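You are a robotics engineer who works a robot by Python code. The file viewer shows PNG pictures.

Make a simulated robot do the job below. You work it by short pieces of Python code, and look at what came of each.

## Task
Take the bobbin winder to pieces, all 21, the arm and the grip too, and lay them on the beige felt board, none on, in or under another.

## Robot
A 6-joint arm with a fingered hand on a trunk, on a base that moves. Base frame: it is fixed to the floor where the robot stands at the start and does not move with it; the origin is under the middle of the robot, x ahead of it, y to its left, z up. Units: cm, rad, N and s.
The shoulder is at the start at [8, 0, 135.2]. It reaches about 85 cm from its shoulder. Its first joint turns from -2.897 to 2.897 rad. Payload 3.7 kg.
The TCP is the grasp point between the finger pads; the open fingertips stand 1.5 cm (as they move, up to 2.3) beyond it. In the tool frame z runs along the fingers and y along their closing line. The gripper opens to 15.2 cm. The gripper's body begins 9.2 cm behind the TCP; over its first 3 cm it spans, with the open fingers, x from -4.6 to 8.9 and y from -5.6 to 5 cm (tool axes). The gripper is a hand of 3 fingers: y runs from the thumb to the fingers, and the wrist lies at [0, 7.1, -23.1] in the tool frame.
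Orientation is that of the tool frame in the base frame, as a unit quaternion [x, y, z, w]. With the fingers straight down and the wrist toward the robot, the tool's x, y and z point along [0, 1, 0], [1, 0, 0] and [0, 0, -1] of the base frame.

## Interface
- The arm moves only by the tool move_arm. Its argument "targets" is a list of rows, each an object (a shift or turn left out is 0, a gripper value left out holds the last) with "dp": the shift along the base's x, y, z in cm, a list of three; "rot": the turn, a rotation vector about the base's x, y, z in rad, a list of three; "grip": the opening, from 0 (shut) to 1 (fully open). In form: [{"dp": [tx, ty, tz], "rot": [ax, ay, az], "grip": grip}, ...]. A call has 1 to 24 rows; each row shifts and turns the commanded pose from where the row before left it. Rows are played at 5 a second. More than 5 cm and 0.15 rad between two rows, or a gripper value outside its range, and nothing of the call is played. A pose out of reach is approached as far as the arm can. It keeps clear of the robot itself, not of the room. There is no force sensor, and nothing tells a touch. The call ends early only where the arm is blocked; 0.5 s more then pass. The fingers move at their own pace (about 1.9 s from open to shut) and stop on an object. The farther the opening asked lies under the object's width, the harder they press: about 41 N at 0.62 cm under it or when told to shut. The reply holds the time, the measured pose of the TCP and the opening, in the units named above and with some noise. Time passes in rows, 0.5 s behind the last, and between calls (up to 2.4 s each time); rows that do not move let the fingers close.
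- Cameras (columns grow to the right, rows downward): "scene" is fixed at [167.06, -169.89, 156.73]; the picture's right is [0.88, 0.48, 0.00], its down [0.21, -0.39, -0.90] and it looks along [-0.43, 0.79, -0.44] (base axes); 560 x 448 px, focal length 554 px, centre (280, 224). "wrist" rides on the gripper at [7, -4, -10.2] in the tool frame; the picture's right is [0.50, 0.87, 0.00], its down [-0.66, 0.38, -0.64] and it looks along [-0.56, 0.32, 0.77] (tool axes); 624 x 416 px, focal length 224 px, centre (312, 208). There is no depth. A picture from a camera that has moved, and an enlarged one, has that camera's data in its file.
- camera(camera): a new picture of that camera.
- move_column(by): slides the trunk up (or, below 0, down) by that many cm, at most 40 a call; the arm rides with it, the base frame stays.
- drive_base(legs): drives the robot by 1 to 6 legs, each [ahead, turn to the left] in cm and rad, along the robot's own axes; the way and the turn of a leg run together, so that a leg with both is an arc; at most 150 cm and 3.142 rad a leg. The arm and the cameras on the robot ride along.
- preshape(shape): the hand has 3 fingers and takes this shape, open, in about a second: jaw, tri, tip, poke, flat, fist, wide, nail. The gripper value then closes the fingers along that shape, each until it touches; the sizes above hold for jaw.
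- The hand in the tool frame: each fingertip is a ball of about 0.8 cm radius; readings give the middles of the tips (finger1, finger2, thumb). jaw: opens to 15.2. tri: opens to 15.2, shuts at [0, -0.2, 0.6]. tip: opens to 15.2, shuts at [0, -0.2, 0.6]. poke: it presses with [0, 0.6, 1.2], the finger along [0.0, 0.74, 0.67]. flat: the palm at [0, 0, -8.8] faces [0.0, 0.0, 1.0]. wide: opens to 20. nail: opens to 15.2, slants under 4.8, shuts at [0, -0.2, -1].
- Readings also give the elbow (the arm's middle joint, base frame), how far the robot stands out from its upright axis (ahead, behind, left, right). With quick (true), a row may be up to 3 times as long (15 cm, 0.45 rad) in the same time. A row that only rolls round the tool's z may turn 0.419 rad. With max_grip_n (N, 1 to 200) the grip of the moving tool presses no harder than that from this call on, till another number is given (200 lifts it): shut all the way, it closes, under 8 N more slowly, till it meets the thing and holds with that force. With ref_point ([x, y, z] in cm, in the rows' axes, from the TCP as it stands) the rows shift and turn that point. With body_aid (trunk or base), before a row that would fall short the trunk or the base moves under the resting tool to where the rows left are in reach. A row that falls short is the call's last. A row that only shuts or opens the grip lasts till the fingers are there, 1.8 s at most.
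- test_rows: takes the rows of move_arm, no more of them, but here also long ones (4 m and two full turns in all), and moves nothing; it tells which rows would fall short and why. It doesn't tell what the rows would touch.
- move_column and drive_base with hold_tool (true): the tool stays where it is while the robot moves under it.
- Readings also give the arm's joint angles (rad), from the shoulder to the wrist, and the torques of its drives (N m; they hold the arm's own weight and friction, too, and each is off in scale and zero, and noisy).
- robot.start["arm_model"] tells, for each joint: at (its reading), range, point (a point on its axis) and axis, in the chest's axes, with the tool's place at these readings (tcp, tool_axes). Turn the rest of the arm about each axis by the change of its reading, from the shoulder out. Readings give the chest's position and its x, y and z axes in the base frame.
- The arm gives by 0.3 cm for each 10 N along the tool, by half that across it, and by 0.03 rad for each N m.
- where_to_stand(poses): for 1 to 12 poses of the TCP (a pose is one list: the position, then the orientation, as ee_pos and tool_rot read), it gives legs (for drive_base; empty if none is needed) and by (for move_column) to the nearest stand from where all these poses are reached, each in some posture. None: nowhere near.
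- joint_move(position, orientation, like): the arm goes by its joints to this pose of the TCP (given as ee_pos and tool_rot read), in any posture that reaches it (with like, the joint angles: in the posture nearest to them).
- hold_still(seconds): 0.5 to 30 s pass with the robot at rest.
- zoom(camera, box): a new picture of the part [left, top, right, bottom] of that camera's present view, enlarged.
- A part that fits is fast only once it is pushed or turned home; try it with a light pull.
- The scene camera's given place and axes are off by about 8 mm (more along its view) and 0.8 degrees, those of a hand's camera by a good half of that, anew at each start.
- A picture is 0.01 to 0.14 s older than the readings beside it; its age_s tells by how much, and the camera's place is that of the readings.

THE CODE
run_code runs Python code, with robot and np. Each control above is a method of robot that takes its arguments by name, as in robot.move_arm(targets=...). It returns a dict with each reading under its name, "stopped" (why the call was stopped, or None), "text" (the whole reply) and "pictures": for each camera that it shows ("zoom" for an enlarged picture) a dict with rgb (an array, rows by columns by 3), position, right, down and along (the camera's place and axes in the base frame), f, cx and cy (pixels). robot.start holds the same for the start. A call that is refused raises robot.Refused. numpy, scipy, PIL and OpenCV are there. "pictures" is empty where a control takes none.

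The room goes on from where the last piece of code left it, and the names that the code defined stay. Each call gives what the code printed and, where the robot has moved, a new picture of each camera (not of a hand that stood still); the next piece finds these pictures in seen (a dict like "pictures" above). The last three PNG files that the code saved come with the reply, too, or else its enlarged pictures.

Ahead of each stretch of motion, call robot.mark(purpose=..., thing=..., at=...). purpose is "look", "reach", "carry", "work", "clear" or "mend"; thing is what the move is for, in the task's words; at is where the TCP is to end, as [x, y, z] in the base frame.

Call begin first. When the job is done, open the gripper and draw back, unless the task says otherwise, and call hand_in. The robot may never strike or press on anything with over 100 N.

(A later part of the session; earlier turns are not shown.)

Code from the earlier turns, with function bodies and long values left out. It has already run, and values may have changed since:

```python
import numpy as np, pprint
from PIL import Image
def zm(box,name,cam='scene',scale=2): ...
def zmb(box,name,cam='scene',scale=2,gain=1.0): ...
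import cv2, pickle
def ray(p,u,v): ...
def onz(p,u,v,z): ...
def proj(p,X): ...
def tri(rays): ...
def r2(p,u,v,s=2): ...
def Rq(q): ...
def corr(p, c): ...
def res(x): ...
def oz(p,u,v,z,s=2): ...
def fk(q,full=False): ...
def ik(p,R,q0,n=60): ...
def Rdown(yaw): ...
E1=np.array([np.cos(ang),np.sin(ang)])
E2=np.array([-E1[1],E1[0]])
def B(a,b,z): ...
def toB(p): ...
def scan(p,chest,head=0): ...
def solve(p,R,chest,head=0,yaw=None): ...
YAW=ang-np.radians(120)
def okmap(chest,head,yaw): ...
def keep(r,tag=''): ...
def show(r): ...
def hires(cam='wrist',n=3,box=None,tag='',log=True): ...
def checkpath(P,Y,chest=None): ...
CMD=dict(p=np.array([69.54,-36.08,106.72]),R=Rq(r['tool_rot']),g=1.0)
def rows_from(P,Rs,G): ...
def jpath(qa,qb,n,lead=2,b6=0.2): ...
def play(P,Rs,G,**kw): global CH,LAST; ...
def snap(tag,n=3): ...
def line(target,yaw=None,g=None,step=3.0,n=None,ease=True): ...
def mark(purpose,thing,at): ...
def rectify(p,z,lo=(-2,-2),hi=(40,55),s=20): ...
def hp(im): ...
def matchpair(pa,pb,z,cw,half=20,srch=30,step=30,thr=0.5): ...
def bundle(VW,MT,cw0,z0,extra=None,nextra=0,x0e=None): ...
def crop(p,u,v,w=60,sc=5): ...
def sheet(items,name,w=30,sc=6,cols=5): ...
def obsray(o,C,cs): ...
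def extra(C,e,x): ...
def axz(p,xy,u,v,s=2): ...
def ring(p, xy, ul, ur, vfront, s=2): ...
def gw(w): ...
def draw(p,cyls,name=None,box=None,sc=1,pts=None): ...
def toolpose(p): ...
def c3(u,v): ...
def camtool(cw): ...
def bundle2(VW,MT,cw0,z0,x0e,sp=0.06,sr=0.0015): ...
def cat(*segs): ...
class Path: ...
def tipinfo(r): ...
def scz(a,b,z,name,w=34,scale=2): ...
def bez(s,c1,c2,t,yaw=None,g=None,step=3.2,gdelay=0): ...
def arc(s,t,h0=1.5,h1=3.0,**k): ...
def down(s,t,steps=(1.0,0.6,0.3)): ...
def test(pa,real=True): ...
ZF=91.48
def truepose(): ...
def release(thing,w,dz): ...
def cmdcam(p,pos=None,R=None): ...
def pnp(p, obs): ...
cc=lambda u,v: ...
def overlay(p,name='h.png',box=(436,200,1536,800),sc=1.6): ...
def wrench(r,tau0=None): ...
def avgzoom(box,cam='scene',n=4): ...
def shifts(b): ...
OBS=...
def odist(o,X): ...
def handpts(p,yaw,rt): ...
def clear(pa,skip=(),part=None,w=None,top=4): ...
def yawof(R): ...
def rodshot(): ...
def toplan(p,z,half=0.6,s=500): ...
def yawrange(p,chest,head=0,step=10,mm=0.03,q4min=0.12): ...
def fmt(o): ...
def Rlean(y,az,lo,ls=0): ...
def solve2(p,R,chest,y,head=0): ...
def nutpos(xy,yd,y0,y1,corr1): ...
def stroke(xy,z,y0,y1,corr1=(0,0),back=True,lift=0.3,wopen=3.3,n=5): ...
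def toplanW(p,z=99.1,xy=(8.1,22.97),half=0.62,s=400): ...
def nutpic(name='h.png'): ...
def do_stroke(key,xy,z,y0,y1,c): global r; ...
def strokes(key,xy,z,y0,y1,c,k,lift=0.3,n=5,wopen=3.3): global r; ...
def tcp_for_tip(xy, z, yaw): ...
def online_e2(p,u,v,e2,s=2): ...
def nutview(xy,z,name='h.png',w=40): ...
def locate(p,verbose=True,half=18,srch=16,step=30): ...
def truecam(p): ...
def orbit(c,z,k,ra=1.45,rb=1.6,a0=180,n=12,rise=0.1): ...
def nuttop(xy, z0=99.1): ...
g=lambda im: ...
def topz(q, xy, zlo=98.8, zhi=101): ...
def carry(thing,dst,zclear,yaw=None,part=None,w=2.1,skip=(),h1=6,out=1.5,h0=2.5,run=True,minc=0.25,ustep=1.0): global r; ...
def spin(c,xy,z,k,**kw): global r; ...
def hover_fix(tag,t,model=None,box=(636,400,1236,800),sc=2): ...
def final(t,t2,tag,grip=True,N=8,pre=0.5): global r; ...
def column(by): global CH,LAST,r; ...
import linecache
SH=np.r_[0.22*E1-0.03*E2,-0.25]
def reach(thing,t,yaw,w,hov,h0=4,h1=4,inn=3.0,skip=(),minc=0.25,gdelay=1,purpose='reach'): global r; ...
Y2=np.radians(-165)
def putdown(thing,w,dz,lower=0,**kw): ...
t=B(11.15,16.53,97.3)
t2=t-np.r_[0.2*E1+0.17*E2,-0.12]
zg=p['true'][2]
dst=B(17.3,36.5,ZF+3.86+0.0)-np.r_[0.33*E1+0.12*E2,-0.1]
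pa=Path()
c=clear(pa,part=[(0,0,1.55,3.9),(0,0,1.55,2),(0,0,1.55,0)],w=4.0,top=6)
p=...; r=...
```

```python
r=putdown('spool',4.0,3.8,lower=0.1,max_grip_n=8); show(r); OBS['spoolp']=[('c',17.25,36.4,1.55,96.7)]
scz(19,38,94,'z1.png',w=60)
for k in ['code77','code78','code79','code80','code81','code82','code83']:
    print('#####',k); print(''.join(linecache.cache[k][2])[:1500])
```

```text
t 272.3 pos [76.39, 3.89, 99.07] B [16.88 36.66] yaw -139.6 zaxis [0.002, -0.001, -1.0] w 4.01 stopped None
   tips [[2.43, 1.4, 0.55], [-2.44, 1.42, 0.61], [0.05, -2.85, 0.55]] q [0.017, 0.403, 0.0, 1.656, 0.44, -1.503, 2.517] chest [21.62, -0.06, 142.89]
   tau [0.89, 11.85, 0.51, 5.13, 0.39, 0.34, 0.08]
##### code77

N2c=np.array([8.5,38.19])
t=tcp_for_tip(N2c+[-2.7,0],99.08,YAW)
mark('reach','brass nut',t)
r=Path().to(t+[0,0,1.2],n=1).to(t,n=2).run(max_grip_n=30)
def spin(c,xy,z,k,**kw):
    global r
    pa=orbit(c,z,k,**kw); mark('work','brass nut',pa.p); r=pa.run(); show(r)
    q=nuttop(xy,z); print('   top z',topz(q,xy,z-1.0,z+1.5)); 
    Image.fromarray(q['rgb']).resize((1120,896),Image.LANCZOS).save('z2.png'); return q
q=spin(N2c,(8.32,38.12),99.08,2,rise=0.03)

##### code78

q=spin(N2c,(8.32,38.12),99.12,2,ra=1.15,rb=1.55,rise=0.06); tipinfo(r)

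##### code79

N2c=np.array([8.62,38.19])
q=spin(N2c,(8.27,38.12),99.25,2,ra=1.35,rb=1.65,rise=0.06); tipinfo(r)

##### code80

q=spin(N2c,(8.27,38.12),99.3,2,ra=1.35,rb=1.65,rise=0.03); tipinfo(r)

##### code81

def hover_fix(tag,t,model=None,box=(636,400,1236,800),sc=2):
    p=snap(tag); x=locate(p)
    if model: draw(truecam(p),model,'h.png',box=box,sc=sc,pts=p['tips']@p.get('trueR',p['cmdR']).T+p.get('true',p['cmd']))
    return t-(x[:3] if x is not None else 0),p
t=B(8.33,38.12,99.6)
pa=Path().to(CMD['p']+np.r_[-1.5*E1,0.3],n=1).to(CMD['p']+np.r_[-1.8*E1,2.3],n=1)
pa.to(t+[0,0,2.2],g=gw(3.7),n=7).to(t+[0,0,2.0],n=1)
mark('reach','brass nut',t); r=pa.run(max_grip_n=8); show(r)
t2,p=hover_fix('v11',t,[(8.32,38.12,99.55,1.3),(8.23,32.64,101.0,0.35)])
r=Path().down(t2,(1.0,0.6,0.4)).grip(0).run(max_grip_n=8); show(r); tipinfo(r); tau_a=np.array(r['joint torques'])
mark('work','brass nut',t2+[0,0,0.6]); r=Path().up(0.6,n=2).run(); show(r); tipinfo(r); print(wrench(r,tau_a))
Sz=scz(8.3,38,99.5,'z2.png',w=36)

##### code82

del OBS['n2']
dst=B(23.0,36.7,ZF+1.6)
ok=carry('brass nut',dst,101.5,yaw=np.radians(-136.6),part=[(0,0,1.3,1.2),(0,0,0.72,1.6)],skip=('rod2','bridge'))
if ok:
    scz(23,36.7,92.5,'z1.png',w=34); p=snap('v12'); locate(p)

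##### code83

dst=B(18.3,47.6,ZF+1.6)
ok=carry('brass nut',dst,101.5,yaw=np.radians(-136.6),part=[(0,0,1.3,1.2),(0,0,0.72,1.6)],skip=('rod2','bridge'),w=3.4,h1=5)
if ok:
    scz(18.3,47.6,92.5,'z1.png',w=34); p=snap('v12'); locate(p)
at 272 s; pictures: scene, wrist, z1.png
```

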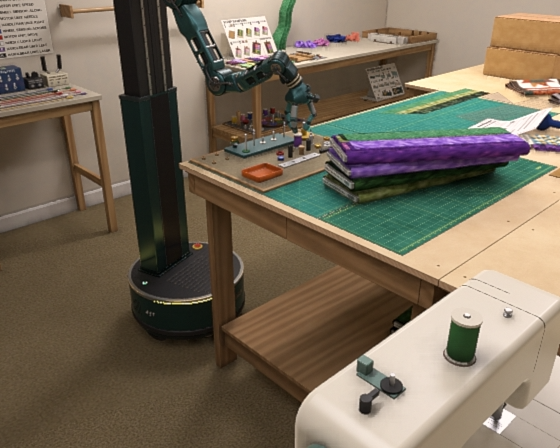

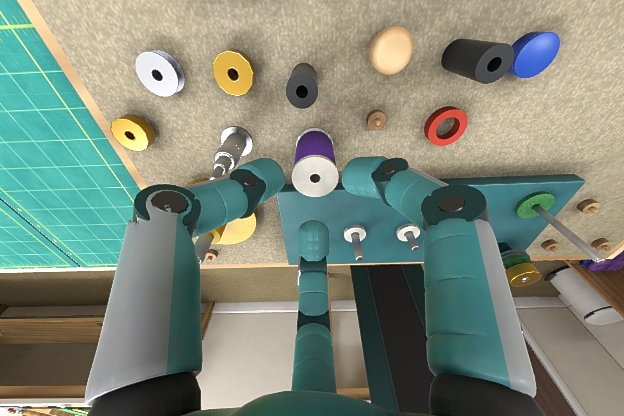

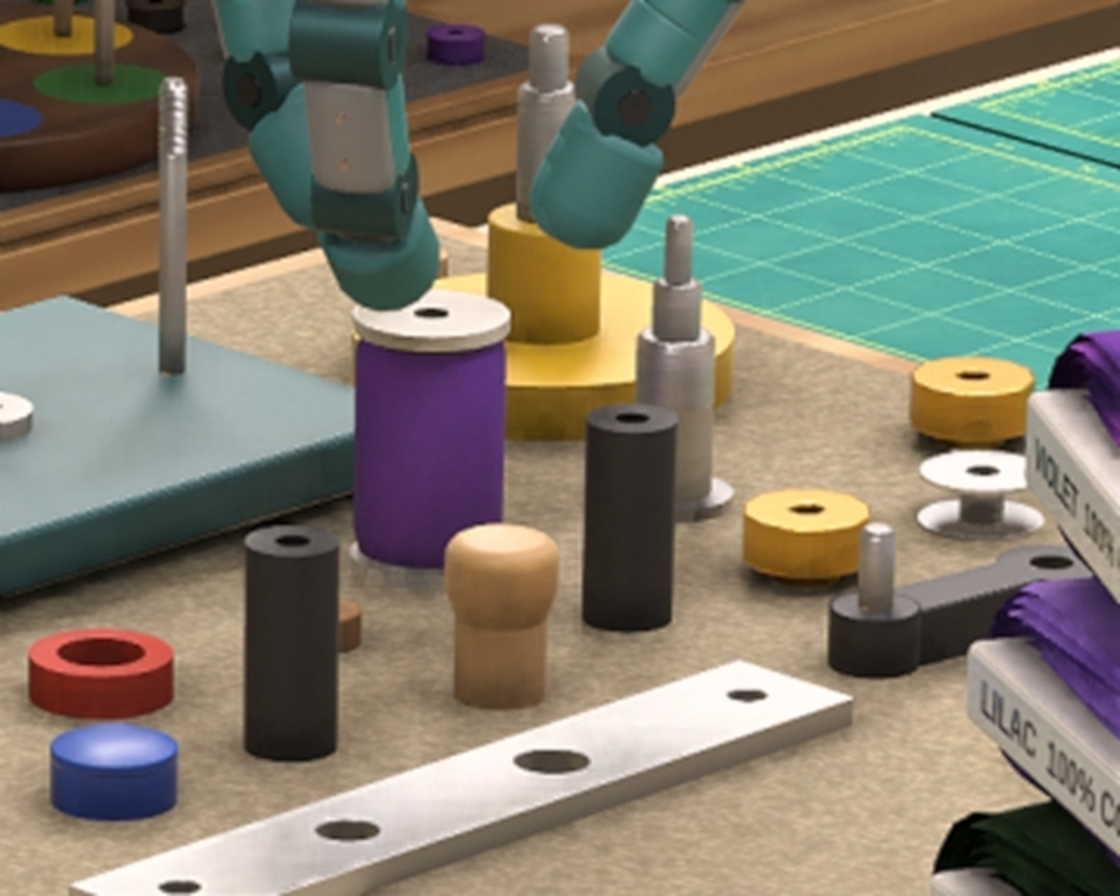

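```python
TN=np.array([4.94,16.6]); Nc=TN+[0.35,0.07]
t=tcp_for_tip(Nc+[-2.8,0],97.05,YAW); print(toB(t))
pa=Path(); pa.bez(pa.p+[0,0,4],t+np.r_[1.5*E1+3*E2,6.8],t+[0,0,3.2],yaw=YAW,g=1.0,gdelay=1,step=2.6)
test(pa); c=clear(pa,top=5)
po=orbit(Nc,97.05,1,ra=1.35,rb=1.65); print(checkpath([t]+po.P,[YAW]*13))
print(np.round([np.r_[toB(q),q[2]] for q in pa.P],1).tolist())
```

```text
[10.83 16.71]
margins [0.44, 0.37, 0.31, 0.26, 0.21, 0.17, 0.13, 0.12, 0.12]
every row is in reach
   clearance [('rod2', (1.2, 1)), ('spoolp', (1.38, 0)), ('tn', (2.13, 8)), ('post', (2.66, 8)), ('spindlep', (2.83, 0))]
[np.float64(0.21), np.float64(0.22), np.float64(0.22), np.float64(0.22), np.float64(0.24), np.float64(0.25), np.float64(0.26), np.float64(0.27), np.float64(0.27), np.float64(0.26), np.float64(0.25), np.float64(0.24), np.float64(0.22)]
[[16.7, 35.5, 100.6], [16.2, 33.5, 101.6], [15.4, 31.0, 102.2], [14.6, 28.2, 102.5], [13.8, 25.4, 102.6], [12.9, 22.6, 102.4], [12.1, 20.1, 102.0], [11.4, 18.1, 101.2], [10.8, 16.7, 100.2]]
at 272 s; pictures: scene, wrist
```

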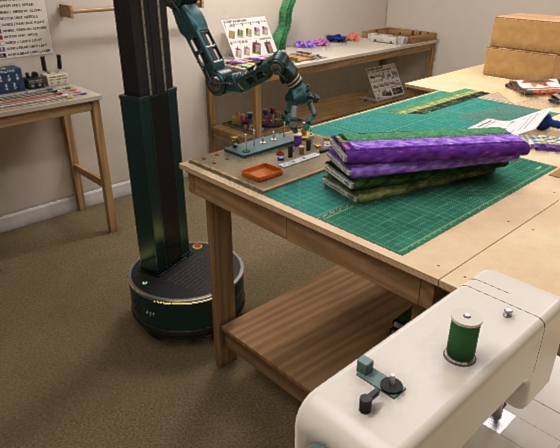

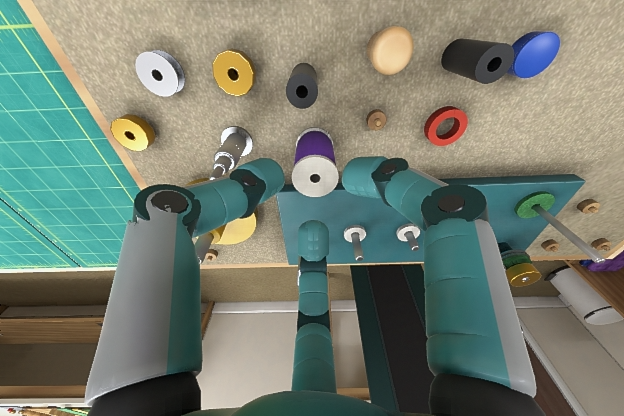

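```python
q0=nuttop(TN,97.0); z0=topz(q0,TN,96.4,98); print('top z',z0)
mark('reach','tension nut',t); r=pa.run(max_grip_n=30); show(r)
t2,p=hover_fix('v38',t,[(4.94,16.6,97.02,1.3),(4.94,16.6,95.65,1.45),(11.15,16.53,99.55,0.25),(11.15,16.53,93.45,1.45)],box=(536,400,1336,1000),sc=1.6)
```

```text
top z 97.03
t 274.5 pos [64.74, -13.34, 100.19] B [10.64 16.82] yaw -136.4 zaxis [0.005, 0.002, -1.0] w 15.17 stopped None
   tips [[7.32, 4.18, 0.7], [-7.29, 4.2, 0.69], [-0.02, -8.38, 0.61]] q [0.545, 0.25, 0.0, 1.946, 0.714, -1.883, 2.175] chest [21.6, -0.08, 142.95]
   tau [1.04, 8.79, 0.45, 5.32, 0.4, 0.25, 0.08]
   locate v38 n 164 shift B [ 0.17  0.05 -0.03] rot [ 0.08 -0.25 -0.14] rms 0.12
at 275 s; pictures: scene, wrist, h.png
```

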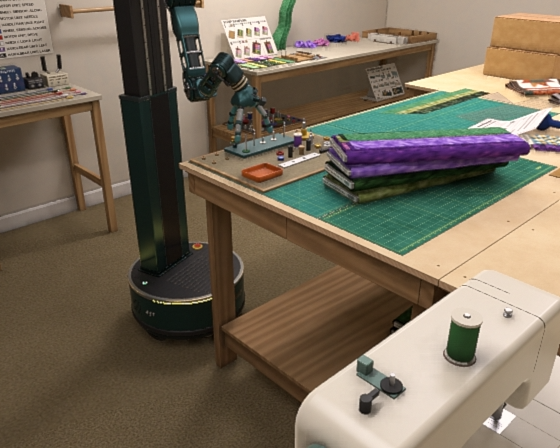

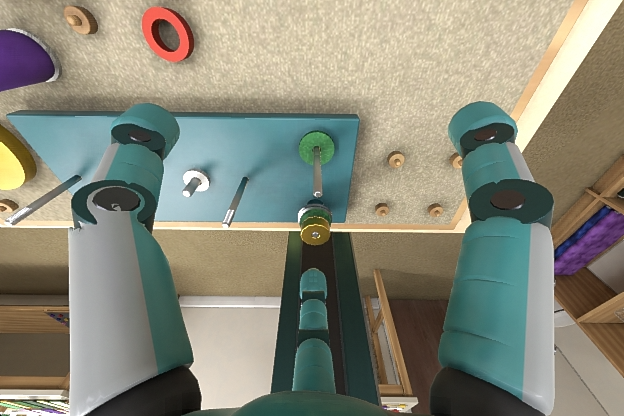

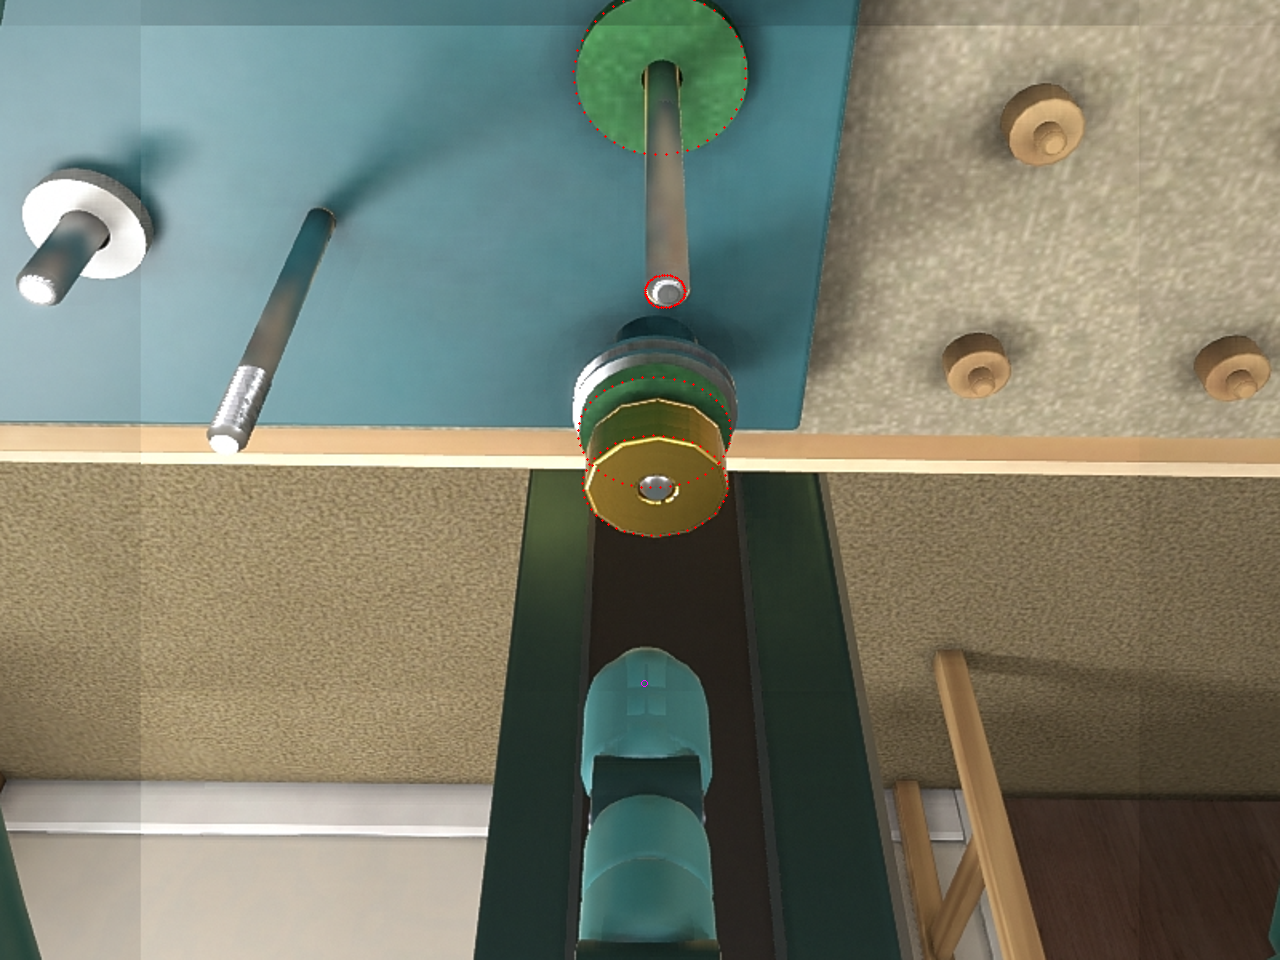

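```python
r=Path().to(t+np.r_[-0.2*E1,1.4],n=1).to(t+np.r_[-0.2*E1,0.4],n=1).to(t+[0,0,-0.03],n=1).run()
def spin2(c,z,k,**kw):
    global r
    pa=orbit(c,z,k,**kw); mark('work','tension nut',pa.p); r=pa.run(); show(r); tipinfo(r)
    q=nuttop(TN,97.0); zt=topz(q,TN,96.6,98.4); print('   top z',zt,'rise',zt-z0)
    Image.fromarray(q['rgb']).resize((1120,896),Image.LANCZOS).save('z2.png'); return zt
zt=spin2(Nc,97.02,2,ra=1.35,rb=1.65,rise=0.04)
```

```text
!! t: 280.8
ee_pos: [66.32, -13.26, 96.83]
tool_rot: [0.915, -0.403, 0.0, -0.003]
width: 15.18
shape: jaw
fingertips: [[7.32, 4.18, 0.7], [-7.93, 4.47, 0.34], [-0.02, -8.38, 0.61]]
joint angles: [0.524, 0.244, 0.0, 1.813, 0.677, -1.759, 2.115]
joint torques: [2.63, 12.06, 0.51, 5.78, -0.04, 0.67, -0.57]
elbow: [39.78, -5.71, 110.67]
joints allow a turn about the tool's z of: [0.873, -0.349]
trunk travel left (down, up): [-78.9, 5.1]
robot x, y, heading: [21.44, -0.31, 0.001]
stands out: [55.3, 26.8, 30.4, 30.4]
chest position: [21.44, 0.14, 142.83]
chest axes: [[1.0, 0.0003, 0.001], [-0.0003, 1.0, -0.001], [-0.001, 0.001, 1.0]]
t 280.8 pos [66.32, -13.26, 96.83] B [12.13 17.35] yaw -137.5 zaxis [0.002, 0.005, -1.0] w 15.18 stopped None
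   tips [[7.32, 4.18, 0.7], [-7.93, 4.47, 0.34], [-0.02, -8.38, 0.61]] q [0.524, 0.244, 0.0, 1.813, 0.677, -1.759, 2.115] chest [21.44, 0.14, 142.83]
   tau [2.63, 12.06, 0.51, 5.78, -0.04, 0.67, -0.57]
   tip radii [8.43 9.1  8.38] z [0.7  0.34 0.61] circle r 8.64 centre offset B [-0.46 -0.02]
   top z 97.135 rise 0.10500000000000398
at 281 s; pictures: scene, wrist, z2.png
```

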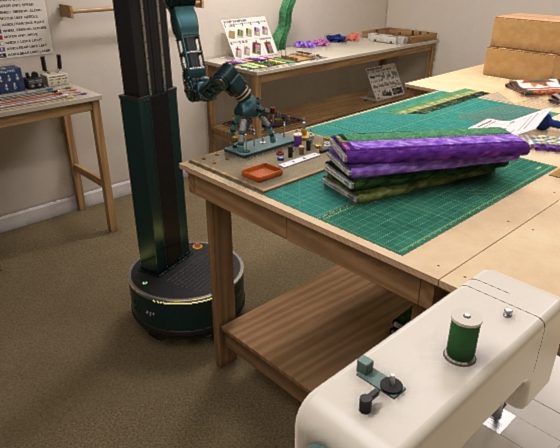

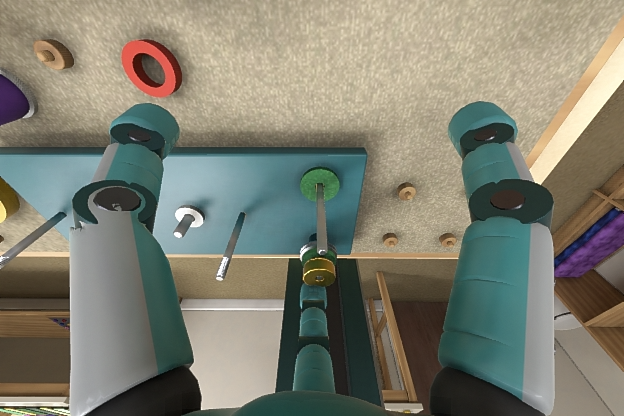

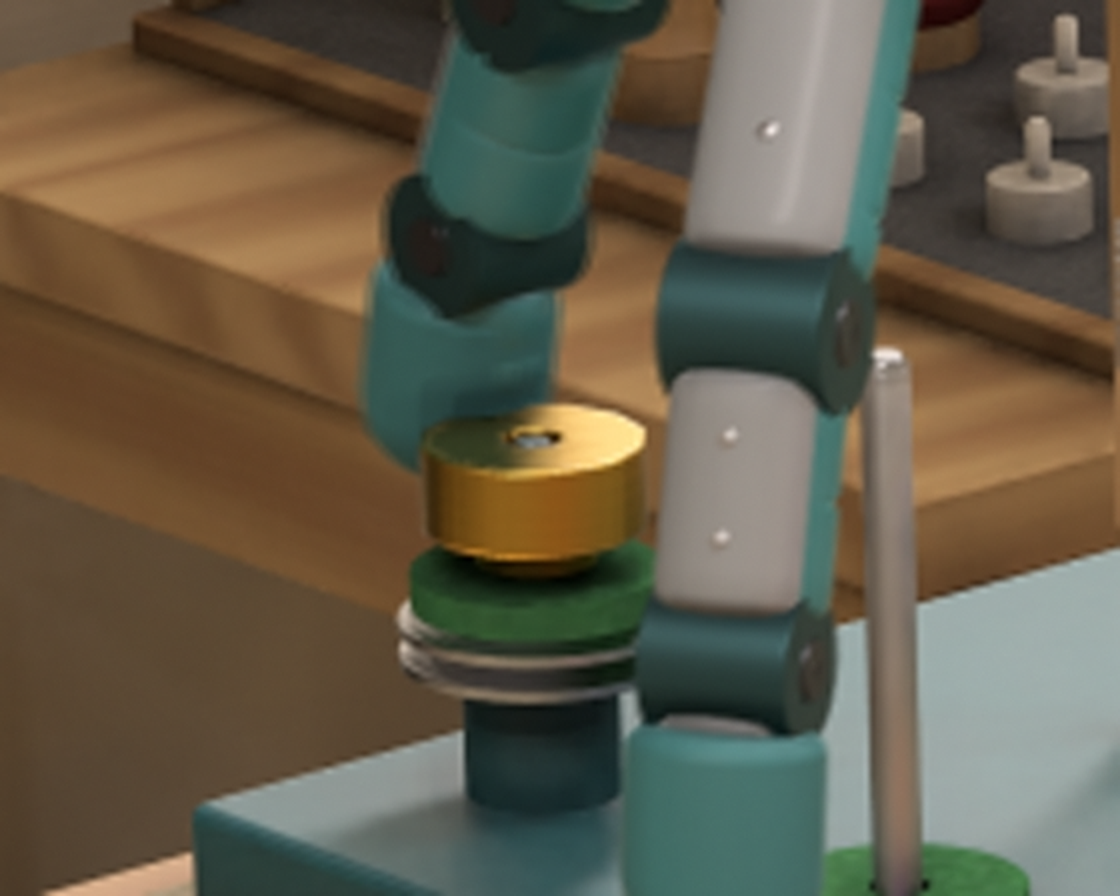

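```python
def shiftpx(qa,qb,box):
    a=cv2.cvtColor(qa['rgb'],cv2.COLOR_RGB2GRAY).astype(np.float32); b=cv2.cvtColor(qb['rgb'],cv2.COLOR_RGB2GRAY).astype(np.float32)
    l,t_,r_,bt=box; cc=cv2.matchTemplate(b[t_-12:bt+12,l-12:r_+12],a[t_:bt,l:r_],cv2.TM_CCOEFF_NORMED); k,j=np.unravel_index(cc.argmax(),cc.shape); return j-12,k-12,round(float(cc.max()),2)
q1=nuttop(TN,97.0); print(q1['rgb'].shape, shiftpx(q0,q1,(85,355,305,430)))
zt=spin2(Nc,97.12,3,ra=1.38,rb=1.68,rise=0.05)
q1=nuttop(TN,97.0); print(shiftpx(q0,q1,(85,355,305,430)))
```

```text
(448, 560, 3) (np.int64(0), np.int64(0), 0.99)
t 289.3 pos [65.96, -13.52, 97.02] B [11.86 16.99] yaw -137.3 zaxis [0.002, 0.004, -1.0] w 15.18 stopped None
   tips [[7.32, 4.18, 0.7], [-7.87, 4.57, 0.32], [-0.02, -8.38, 0.61]] q [0.529, 0.246, 0.0, 1.822, 0.682, -1.773, 2.11] chest [21.39, -0.05, 142.82]
   tau [1.87, 10.6, 0.46, 5.27, 0.24, 0.53, -0.33]
   tip radii [8.43 9.1  8.38] z [0.7  0.32 0.61] circle r 8.64 centre offset B [-0.46 -0.03]
   top z 97.335 rise 0.3049999999999926
(np.int64(0), np.int64(0), 0.99)
at 289 s; pictures: scene, wrist, z2.png
```

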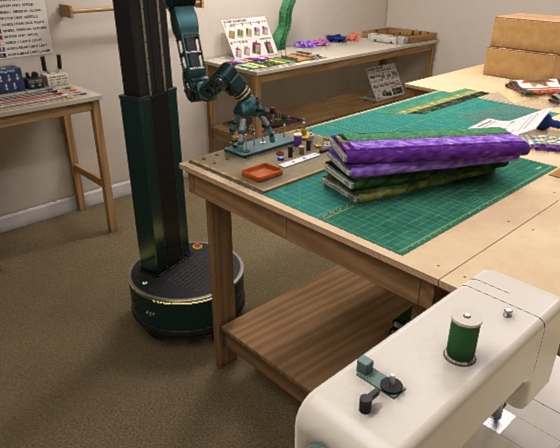

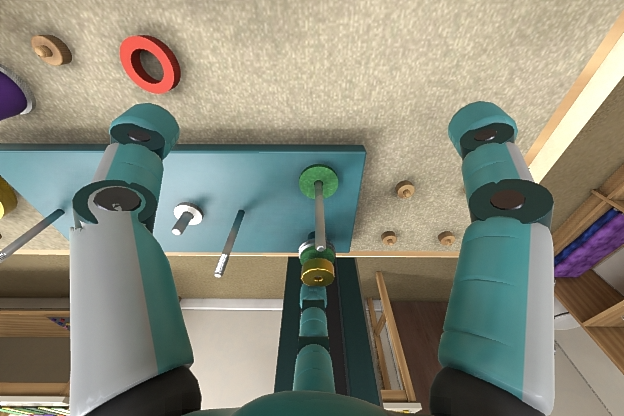

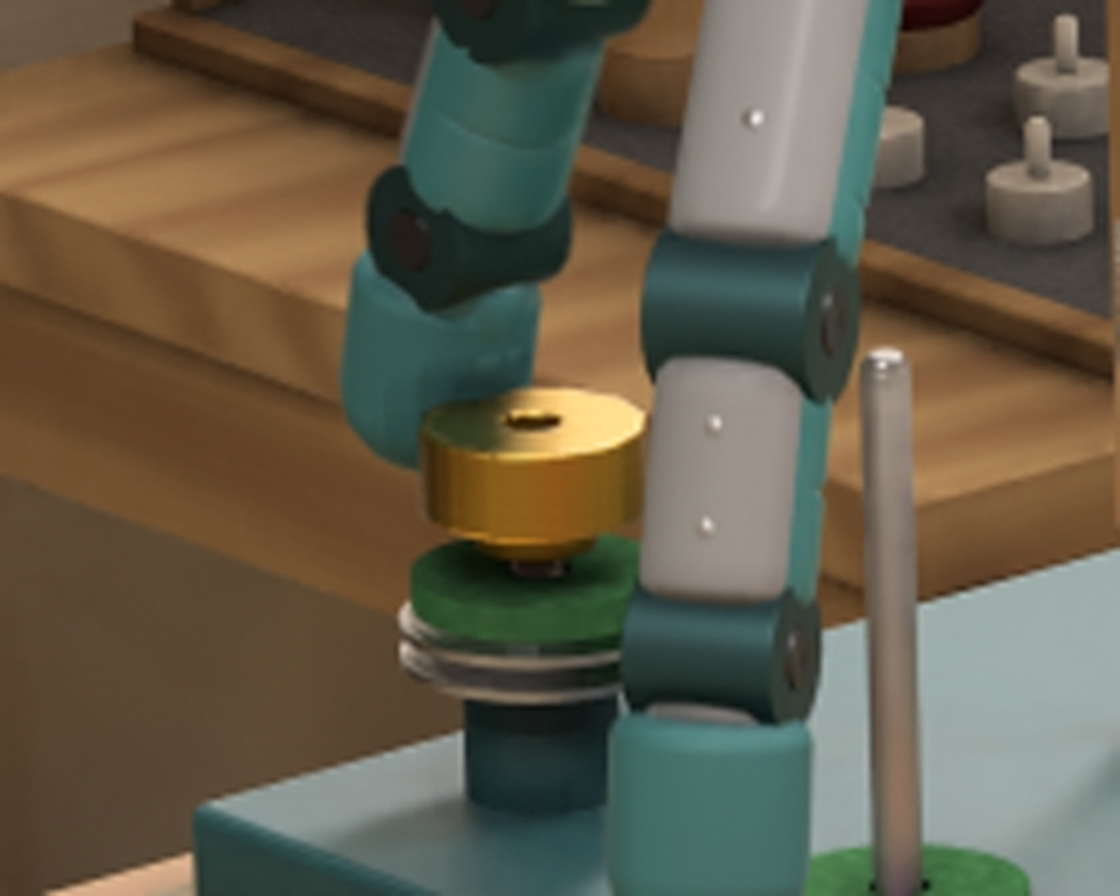

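```python
zt=spin2(Nc,97.24,2,ra=1.38,rb=1.68,rise=0.03)
zm([280,225,358,295],'z1.png',cam='wrist');
```

```text
!! t: 294.8
ee_pos: [66.05, -13.57, 96.77]
tool_rot: [0.918, -0.397, -0.001, -0.001]
width: 15.18
shape: jaw
fingertips: [[7.32, 4.18, 0.7], [-7.85, 4.43, 0.43], [-0.02, -8.38, 0.61]]
joint angles: [0.529, 0.246, 0.0, 1.812, 0.682, -1.772, 2.101]
joint torques: [1.3, 11.25, 0.23, 5.31, 0.41, 0.84, -0.4]
elbow: [39.66, -5.89, 110.9]
joints allow a turn about the tool's z of: [0.873, -0.349]
trunk travel left (down, up): [-78.9, 5.1]
robot x, y, heading: [21.44, -0.31, 0.001]
stands out: [55.2, 26.8, 30.4, 30.4]
chest position: [21.37, -0.07, 142.82]
chest axes: [[1.0, -0.0001, 0.0014], [0.0001, 1.0, 0.0009], [-0.0014, -0.0009, 1.0]]
t 294.8 pos [66.05, -13.57, 96.77] B [11.96 16.97] yaw -136.8 zaxis [-0.001, 0.003, -1.0] w 15.18 stopped None
   tips [[7.32, 4.18, 0.7], [-7.85, 4.43, 0.43], [-0.02, -8.38, 0.61]] q [0.529, 0.246, 0.0, 1.812, 0.682, -1.772, 2.101] chest [21.37, -0.07, 142.82]
   tau [1.3, 11.25, 0.23, 5.31, 0.41, 0.84, -0.4]
   tip radii [8.43 9.01 8.38] z [0.7  0.43 0.61] circle r 8.61 centre offset B [-0.4  -0.03]
   top z 97.255 rise 0.22499999999999432
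at 295 s; pictures: scene, wrist, z2.png, z1.png
```

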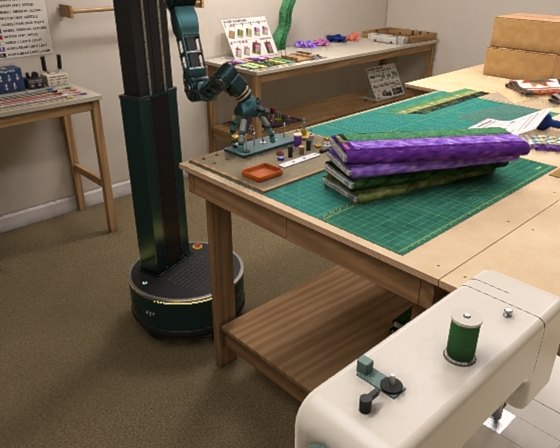

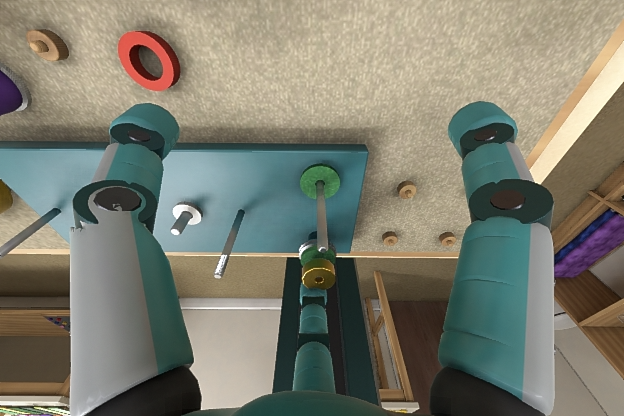

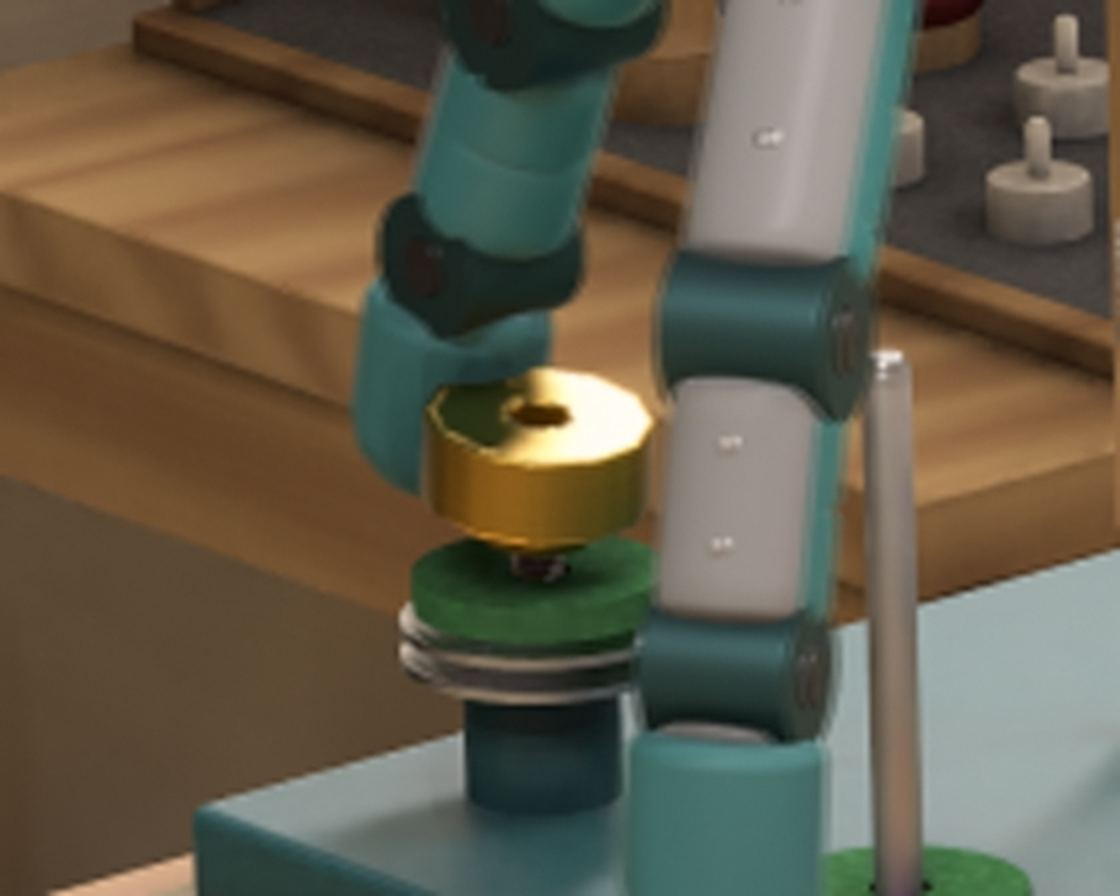

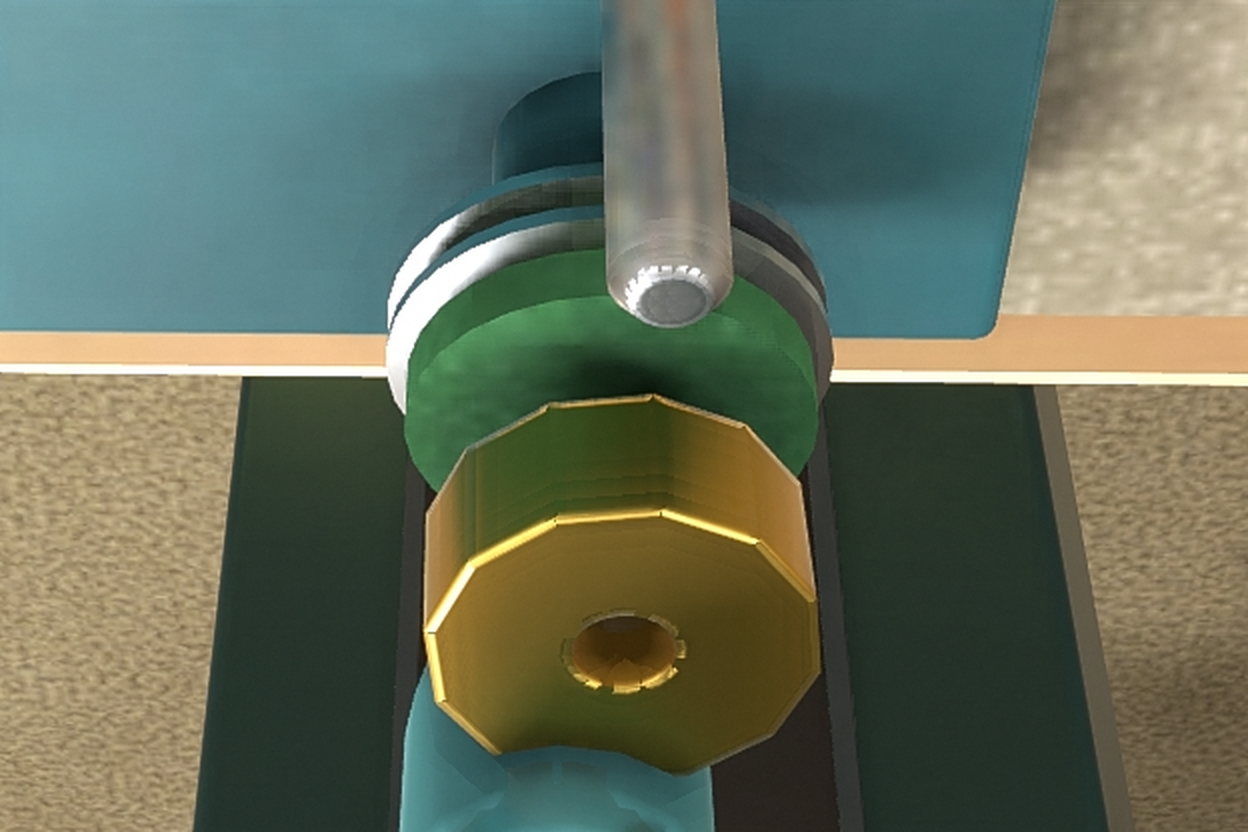

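```python
t=B(4.94,16.6,97.45); Y3=np.radians(-163)
pa=Path().to(CMD['p']+np.r_[-1.3*E1,0.2],n=1).to(CMD['p']+np.r_[-1.7*E1,2.3],n=1).to(CMD['p']+np.r_[-2.2*E1,4.0],n=1)
pa.bez(pa.p+np.r_[-1.5*E1,0.8],t-SH+np.r_[1.0*E1,4.0],t-SH+[0,0,2.4],yaw=Y3,g=gw(3.7),step=0.95)
test(pa); c=clear(pa,skip=('tn','felt2','discs','post'))
print(np.round([np.r_[toB(q),q[2]] for q in pa.P],1).tolist())
```

```text
margins [0.2, 0.13, 0.08, 0.09, 0.11, 0.13, 0.16, 0.19, 0.23, 0.26]
every row is in reach
   clearance [('pin', (1.65, 4)), ('base', (2.85, 0)), ('rod1', (3.45, 9)), ('tyrep', (3.74, 0))]
[[10.9, 16.7, 97.5], [10.5, 16.7, 99.6], [10.0, 16.7, 101.3], [9.5, 16.7, 101.5], [8.6, 16.7, 101.7], [7.7, 16.7, 101.7], [6.7, 16.7, 101.5], [5.8, 16.6, 101.1], [5.1, 16.6, 100.6], [4.7, 16.6, 100.1]]
at 295 s; pictures: scene, wrist
```

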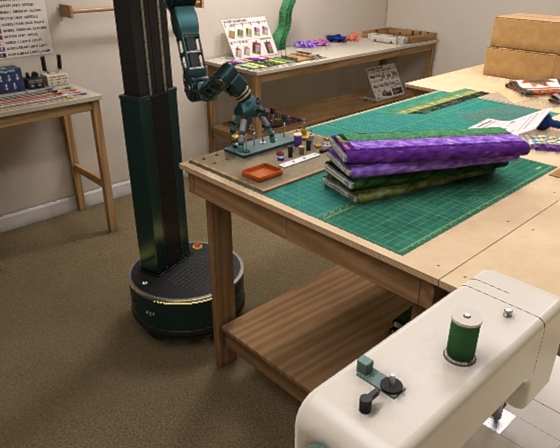

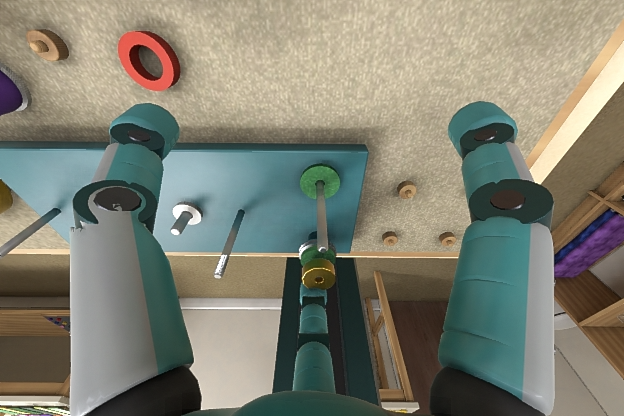

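```python
mark('reach','tension nut',t); r=pa.run(max_grip_n=8); show(r)
t2,p=hover_fix('v39',t,[(4.94,16.6,97.45,1.3),(4.94,16.6,95.65,1.45),(4.94,16.6,95.1,1.6)])
q=nuttop(TN,97.0); print(topz(q,TN,96.6,98.4)); Image.fromarray(q['rgb']).resize((1120,896),Image.LANCZOS).save('z2.png')
```

```text
t 297.8 pos [58.91, -11.56, 99.65] B [ 4.55 16.86] yaw -162.8 zaxis [0.006, 0.001, -1.0] w 9.12 stopped None
   tips [[2.63, 1.54, 0.61], [-7.11, 4.05, 0.71], [0.02, -4.96, 0.6]] q [0.546, 0.012, 0.0, 2.246, 0.51, -1.723, 2.515] chest [21.51, 0.06, 142.95]
   tau [0.44, 6.01, 0.43, 4.93, 0.32, 0.39, 0.04]
   locate v39 n 66 shift B [ 0.19  0.11 -0.36] rot [-0.04 -0.23 -0.07] rms 0.25
97.405
at 300 s; pictures: scene, wrist, h.png, z2.png
```

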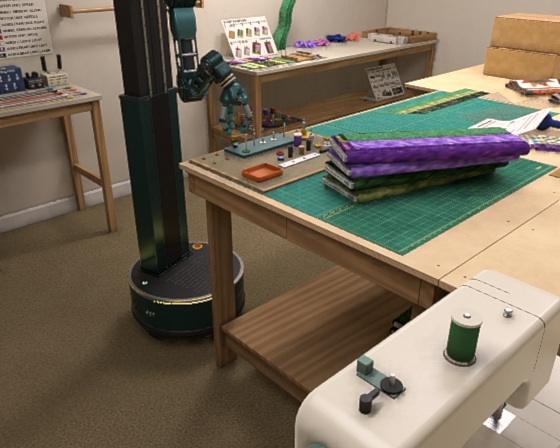

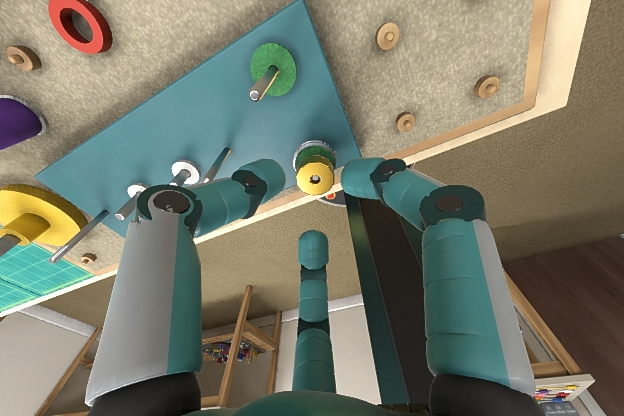

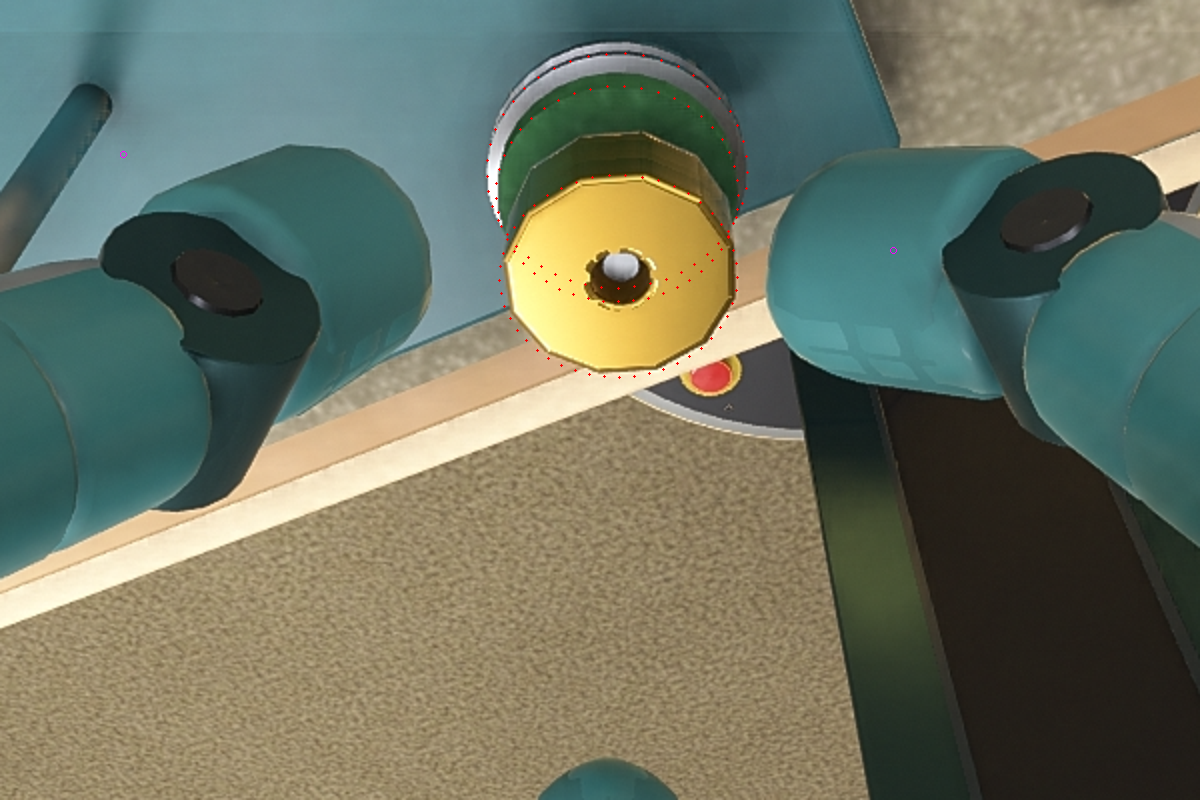

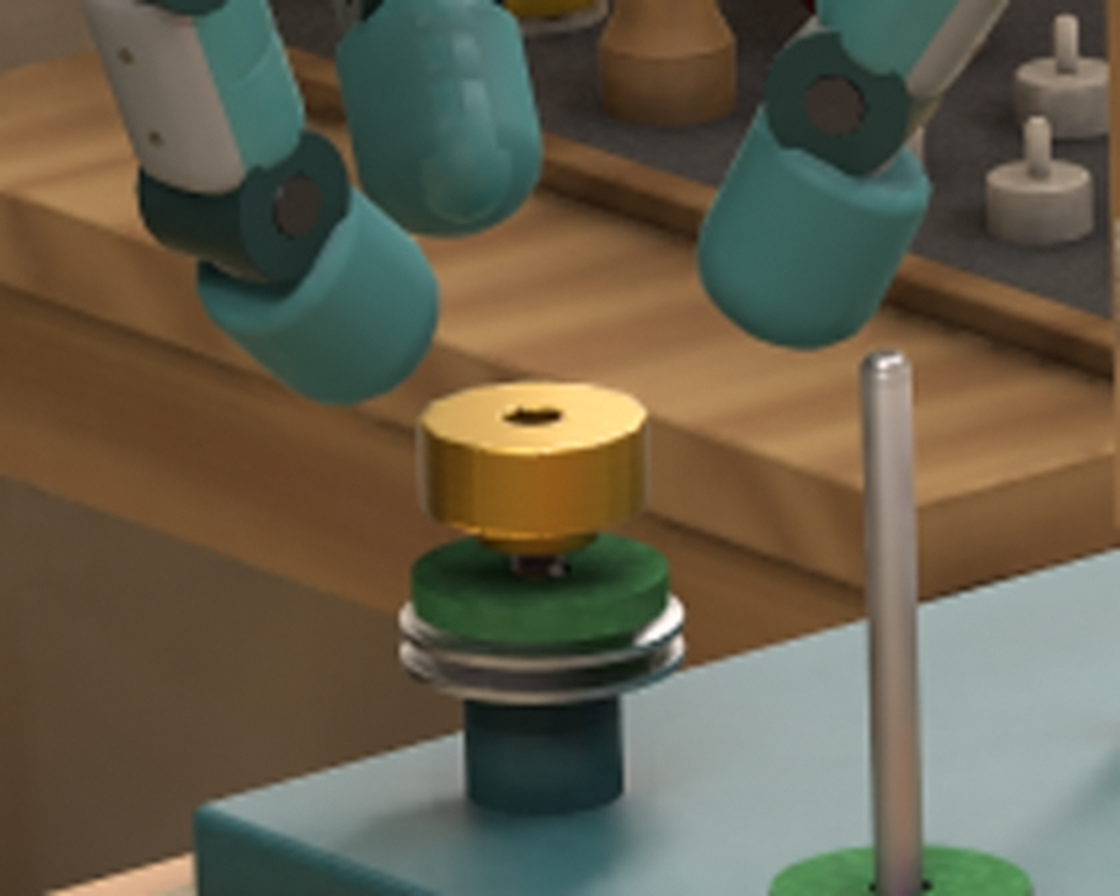

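```python
t=B(4.96,16.58,97.4); t2=t-np.r_[0.2*E1+0.11*E2,-0.28]
r=Path().down(t2,(1.1,0.7,0.4)).run(); show(r); tipinfo(r)
r=Path().grip(0).run(max_grip_n=8); show(r); tipinfo(r); tau_a=np.array(r['joint torques'])
mark('work','tension nut',t2+[0,0,0.6]); r=Path().up(0.6,n=2).run(); show(r); tipinfo(r); print(wrench(r,tau_a))
scz(4.94,16.6,97,'z1.png',w=35);
```

```text
t 300.9 pos [58.96, -11.79, 97.12] B [ 4.66 16.65] yaw -162.8 zaxis [0.006, -0.002, -1.0] w 3.81 stopped None
   tips [[2.29, 1.28, 0.66], [-2.38, 1.35, 0.52], [0.02, -2.68, 0.58]] q [0.55, -0.024, 0.0, 2.178, 0.508, -1.634, 2.459] chest [21.53, 0.05, 142.95]
   tau [1.19, 4.86, 0.42, 5.18, 0.45, 0.43, 0.02]
   tip radii [2.62 2.74 2.68] z [0.66 0.52 0.58] circle r 2.68 centre offset B [-0.04  0.05]
t 302.2 pos [58.99, -11.8, 97.13] B [ 4.69 16.65] yaw -162.8 zaxis [0.006, -0.002, -1.0] w 2.05 stopped None
   tips [[1.75, 0.96, 0.61], [-1.62, 0.92, 0.55], [-0.03, -1.85, 0.52]] q [0.55, -0.024, 0.0, 2.18, 0.508, -1.634, 2.459] chest [21.56, 0.05, 142.95]
   tau [0.99, 4.67, 0.43, 5.23, 0.37, 0.38, 0.0]
   tip radii [2.   1.86 1.85] z [0.61 0.55 0.52] circle r 1.90 centre offset B [-0.   -0.09]
t 302.9 pos [58.94, -11.69, 97.82] B [ 4.61 16.74] yaw -162.8 zaxis [0.006, -0.002, -1.0] w 2.18 stopped None
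   tips [[1.66, 1.0, 0.47], [-1.62, 0.92, 0.55], [-0.03, -1.85, 0.52]] q [0.55, -0.017, 0.0, 2.194, 0.508, -1.653, 2.47] chest [21.54, 0.04, 142.95]
   tau [0.79, 5.78, 0.48, 5.51, 0.43, 0.38, 0.07]
   tip radii [1.94 1.86 1.85] z [0.47 0.55 0.52] circle r 1.88 centre offset B [-0.   -0.05]
[ 1.26 -0.1   1.18]
at 303 s; pictures: scene, wrist, z1.png
```

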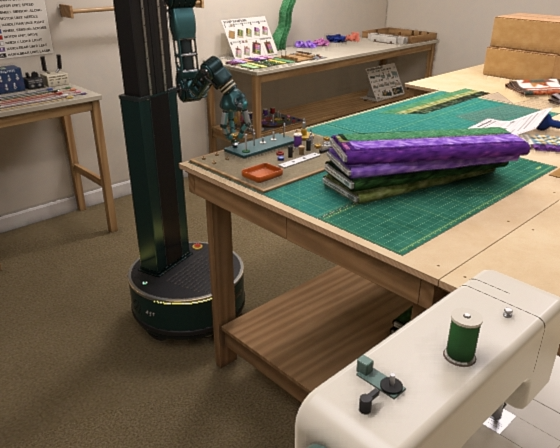

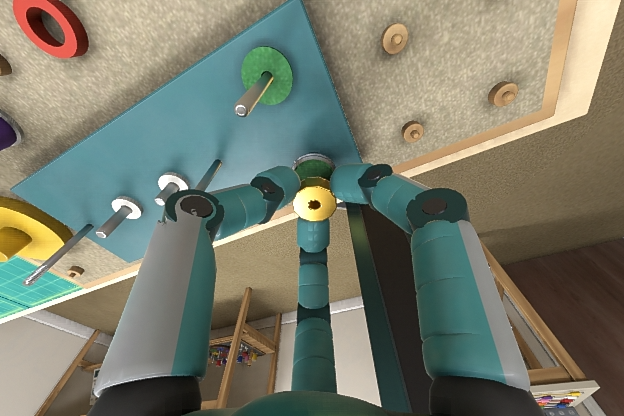

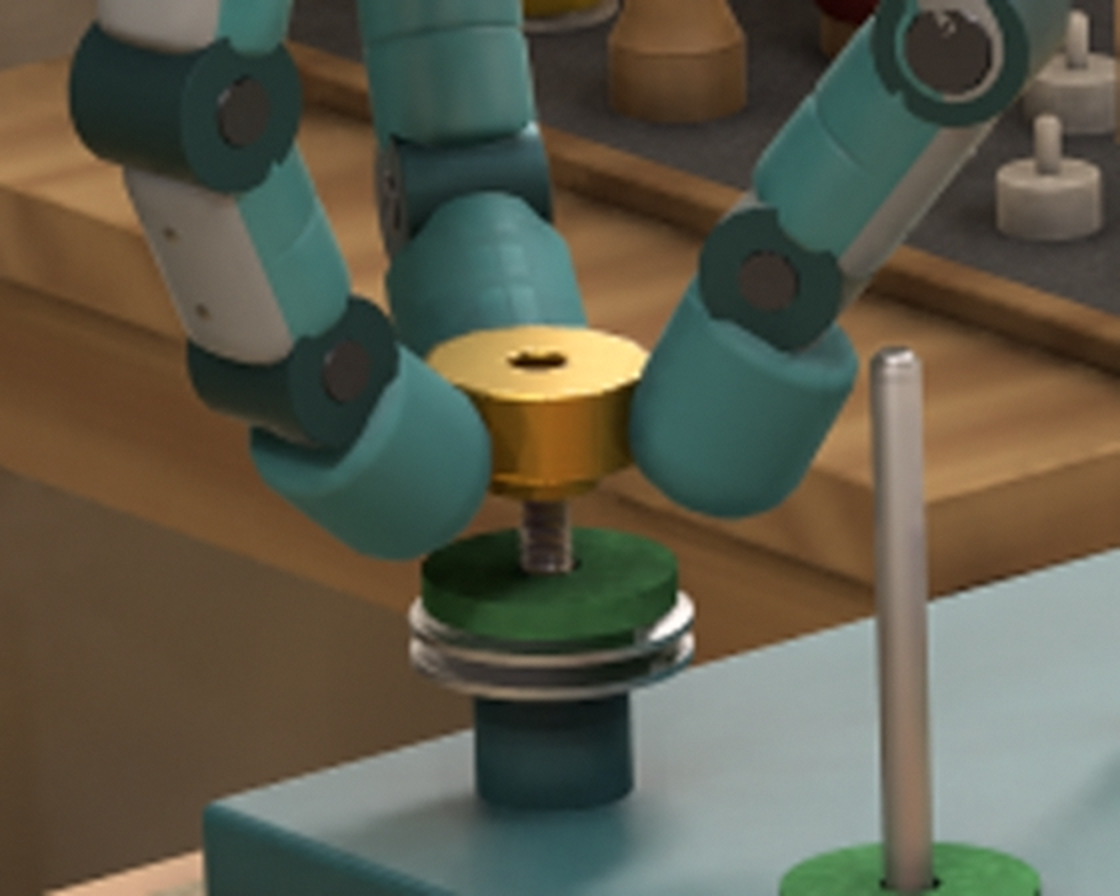

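```python
del OBS['tn']
dst=B(22.3,18.2,ZF+1.5)-np.r_[0.35*E1+0.1*E2,-0.1]
pa=Path().up(1.4,n=1).up(2.3,n=1); pa.bez(pa.p+np.r_[3*E1,2.2],dst+np.r_[-1*E1,9.5],dst+[0,0,1.9],yaw=np.radians(-168)).down(dst)
test(pa); c=clear(pa,part=[(0,0,1.3,1.1),(0,0,0.72,1.5)],w=3.3,skip=('post','felt2'),top=5)
if c>0.5:
    mark('carry','tension nut',dst); r=pa.run(); show(r); tipinfo(r)
    p=snap('v40'); x=locate(p); print(p['true'][2]-ZF if x is not None else None)
    scz(22.3,18.2,93.5,'z1.png',w=50);
```

```text
margins [0.28, 0.2, 0.19, 0.23, 0.3, 0.39, 0.42, 0.44, 0.46, 0.48, 0.48, 0.49]
every row is in reach
   clearance [('capp', (1.1, 11)), ('bridgep', (1.32, 11)), ('tray', (1.48, 11)), ('pin', (1.56, 4)), ('discs', (1.58, 0))]
t 305.8 pos [75.99, -15.04, 92.72] B [21.91 18.41] yaw -167.8 zaxis [0.003, -0.003, -1.0] w 2.18 stopped None
   tips [[1.69, 0.96, 0.64], [-1.58, 0.87, 0.46], [0.07, -1.7, 0.64]] q [0.394, 0.401, 0.0, 1.412, 0.4, -1.236, 2.512] chest [21.53, 0.03, 142.95]
   tau [0.5, 10.23, 0.29, 5.56, 0.42, 0.21, 0.11]
   tip radii [1.94 1.8  1.7 ] z [0.64 0.46 0.64] circle r 1.82 centre offset B [-0.07 -0.12]
   locate v40 n 115 shift B [ 0.22  0.25 -0.28] rot [-0.04 -0.04  0.03] rms 0.15
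1.3177333234519466
at 306 s; pictures: scene, wrist, z1.png
```

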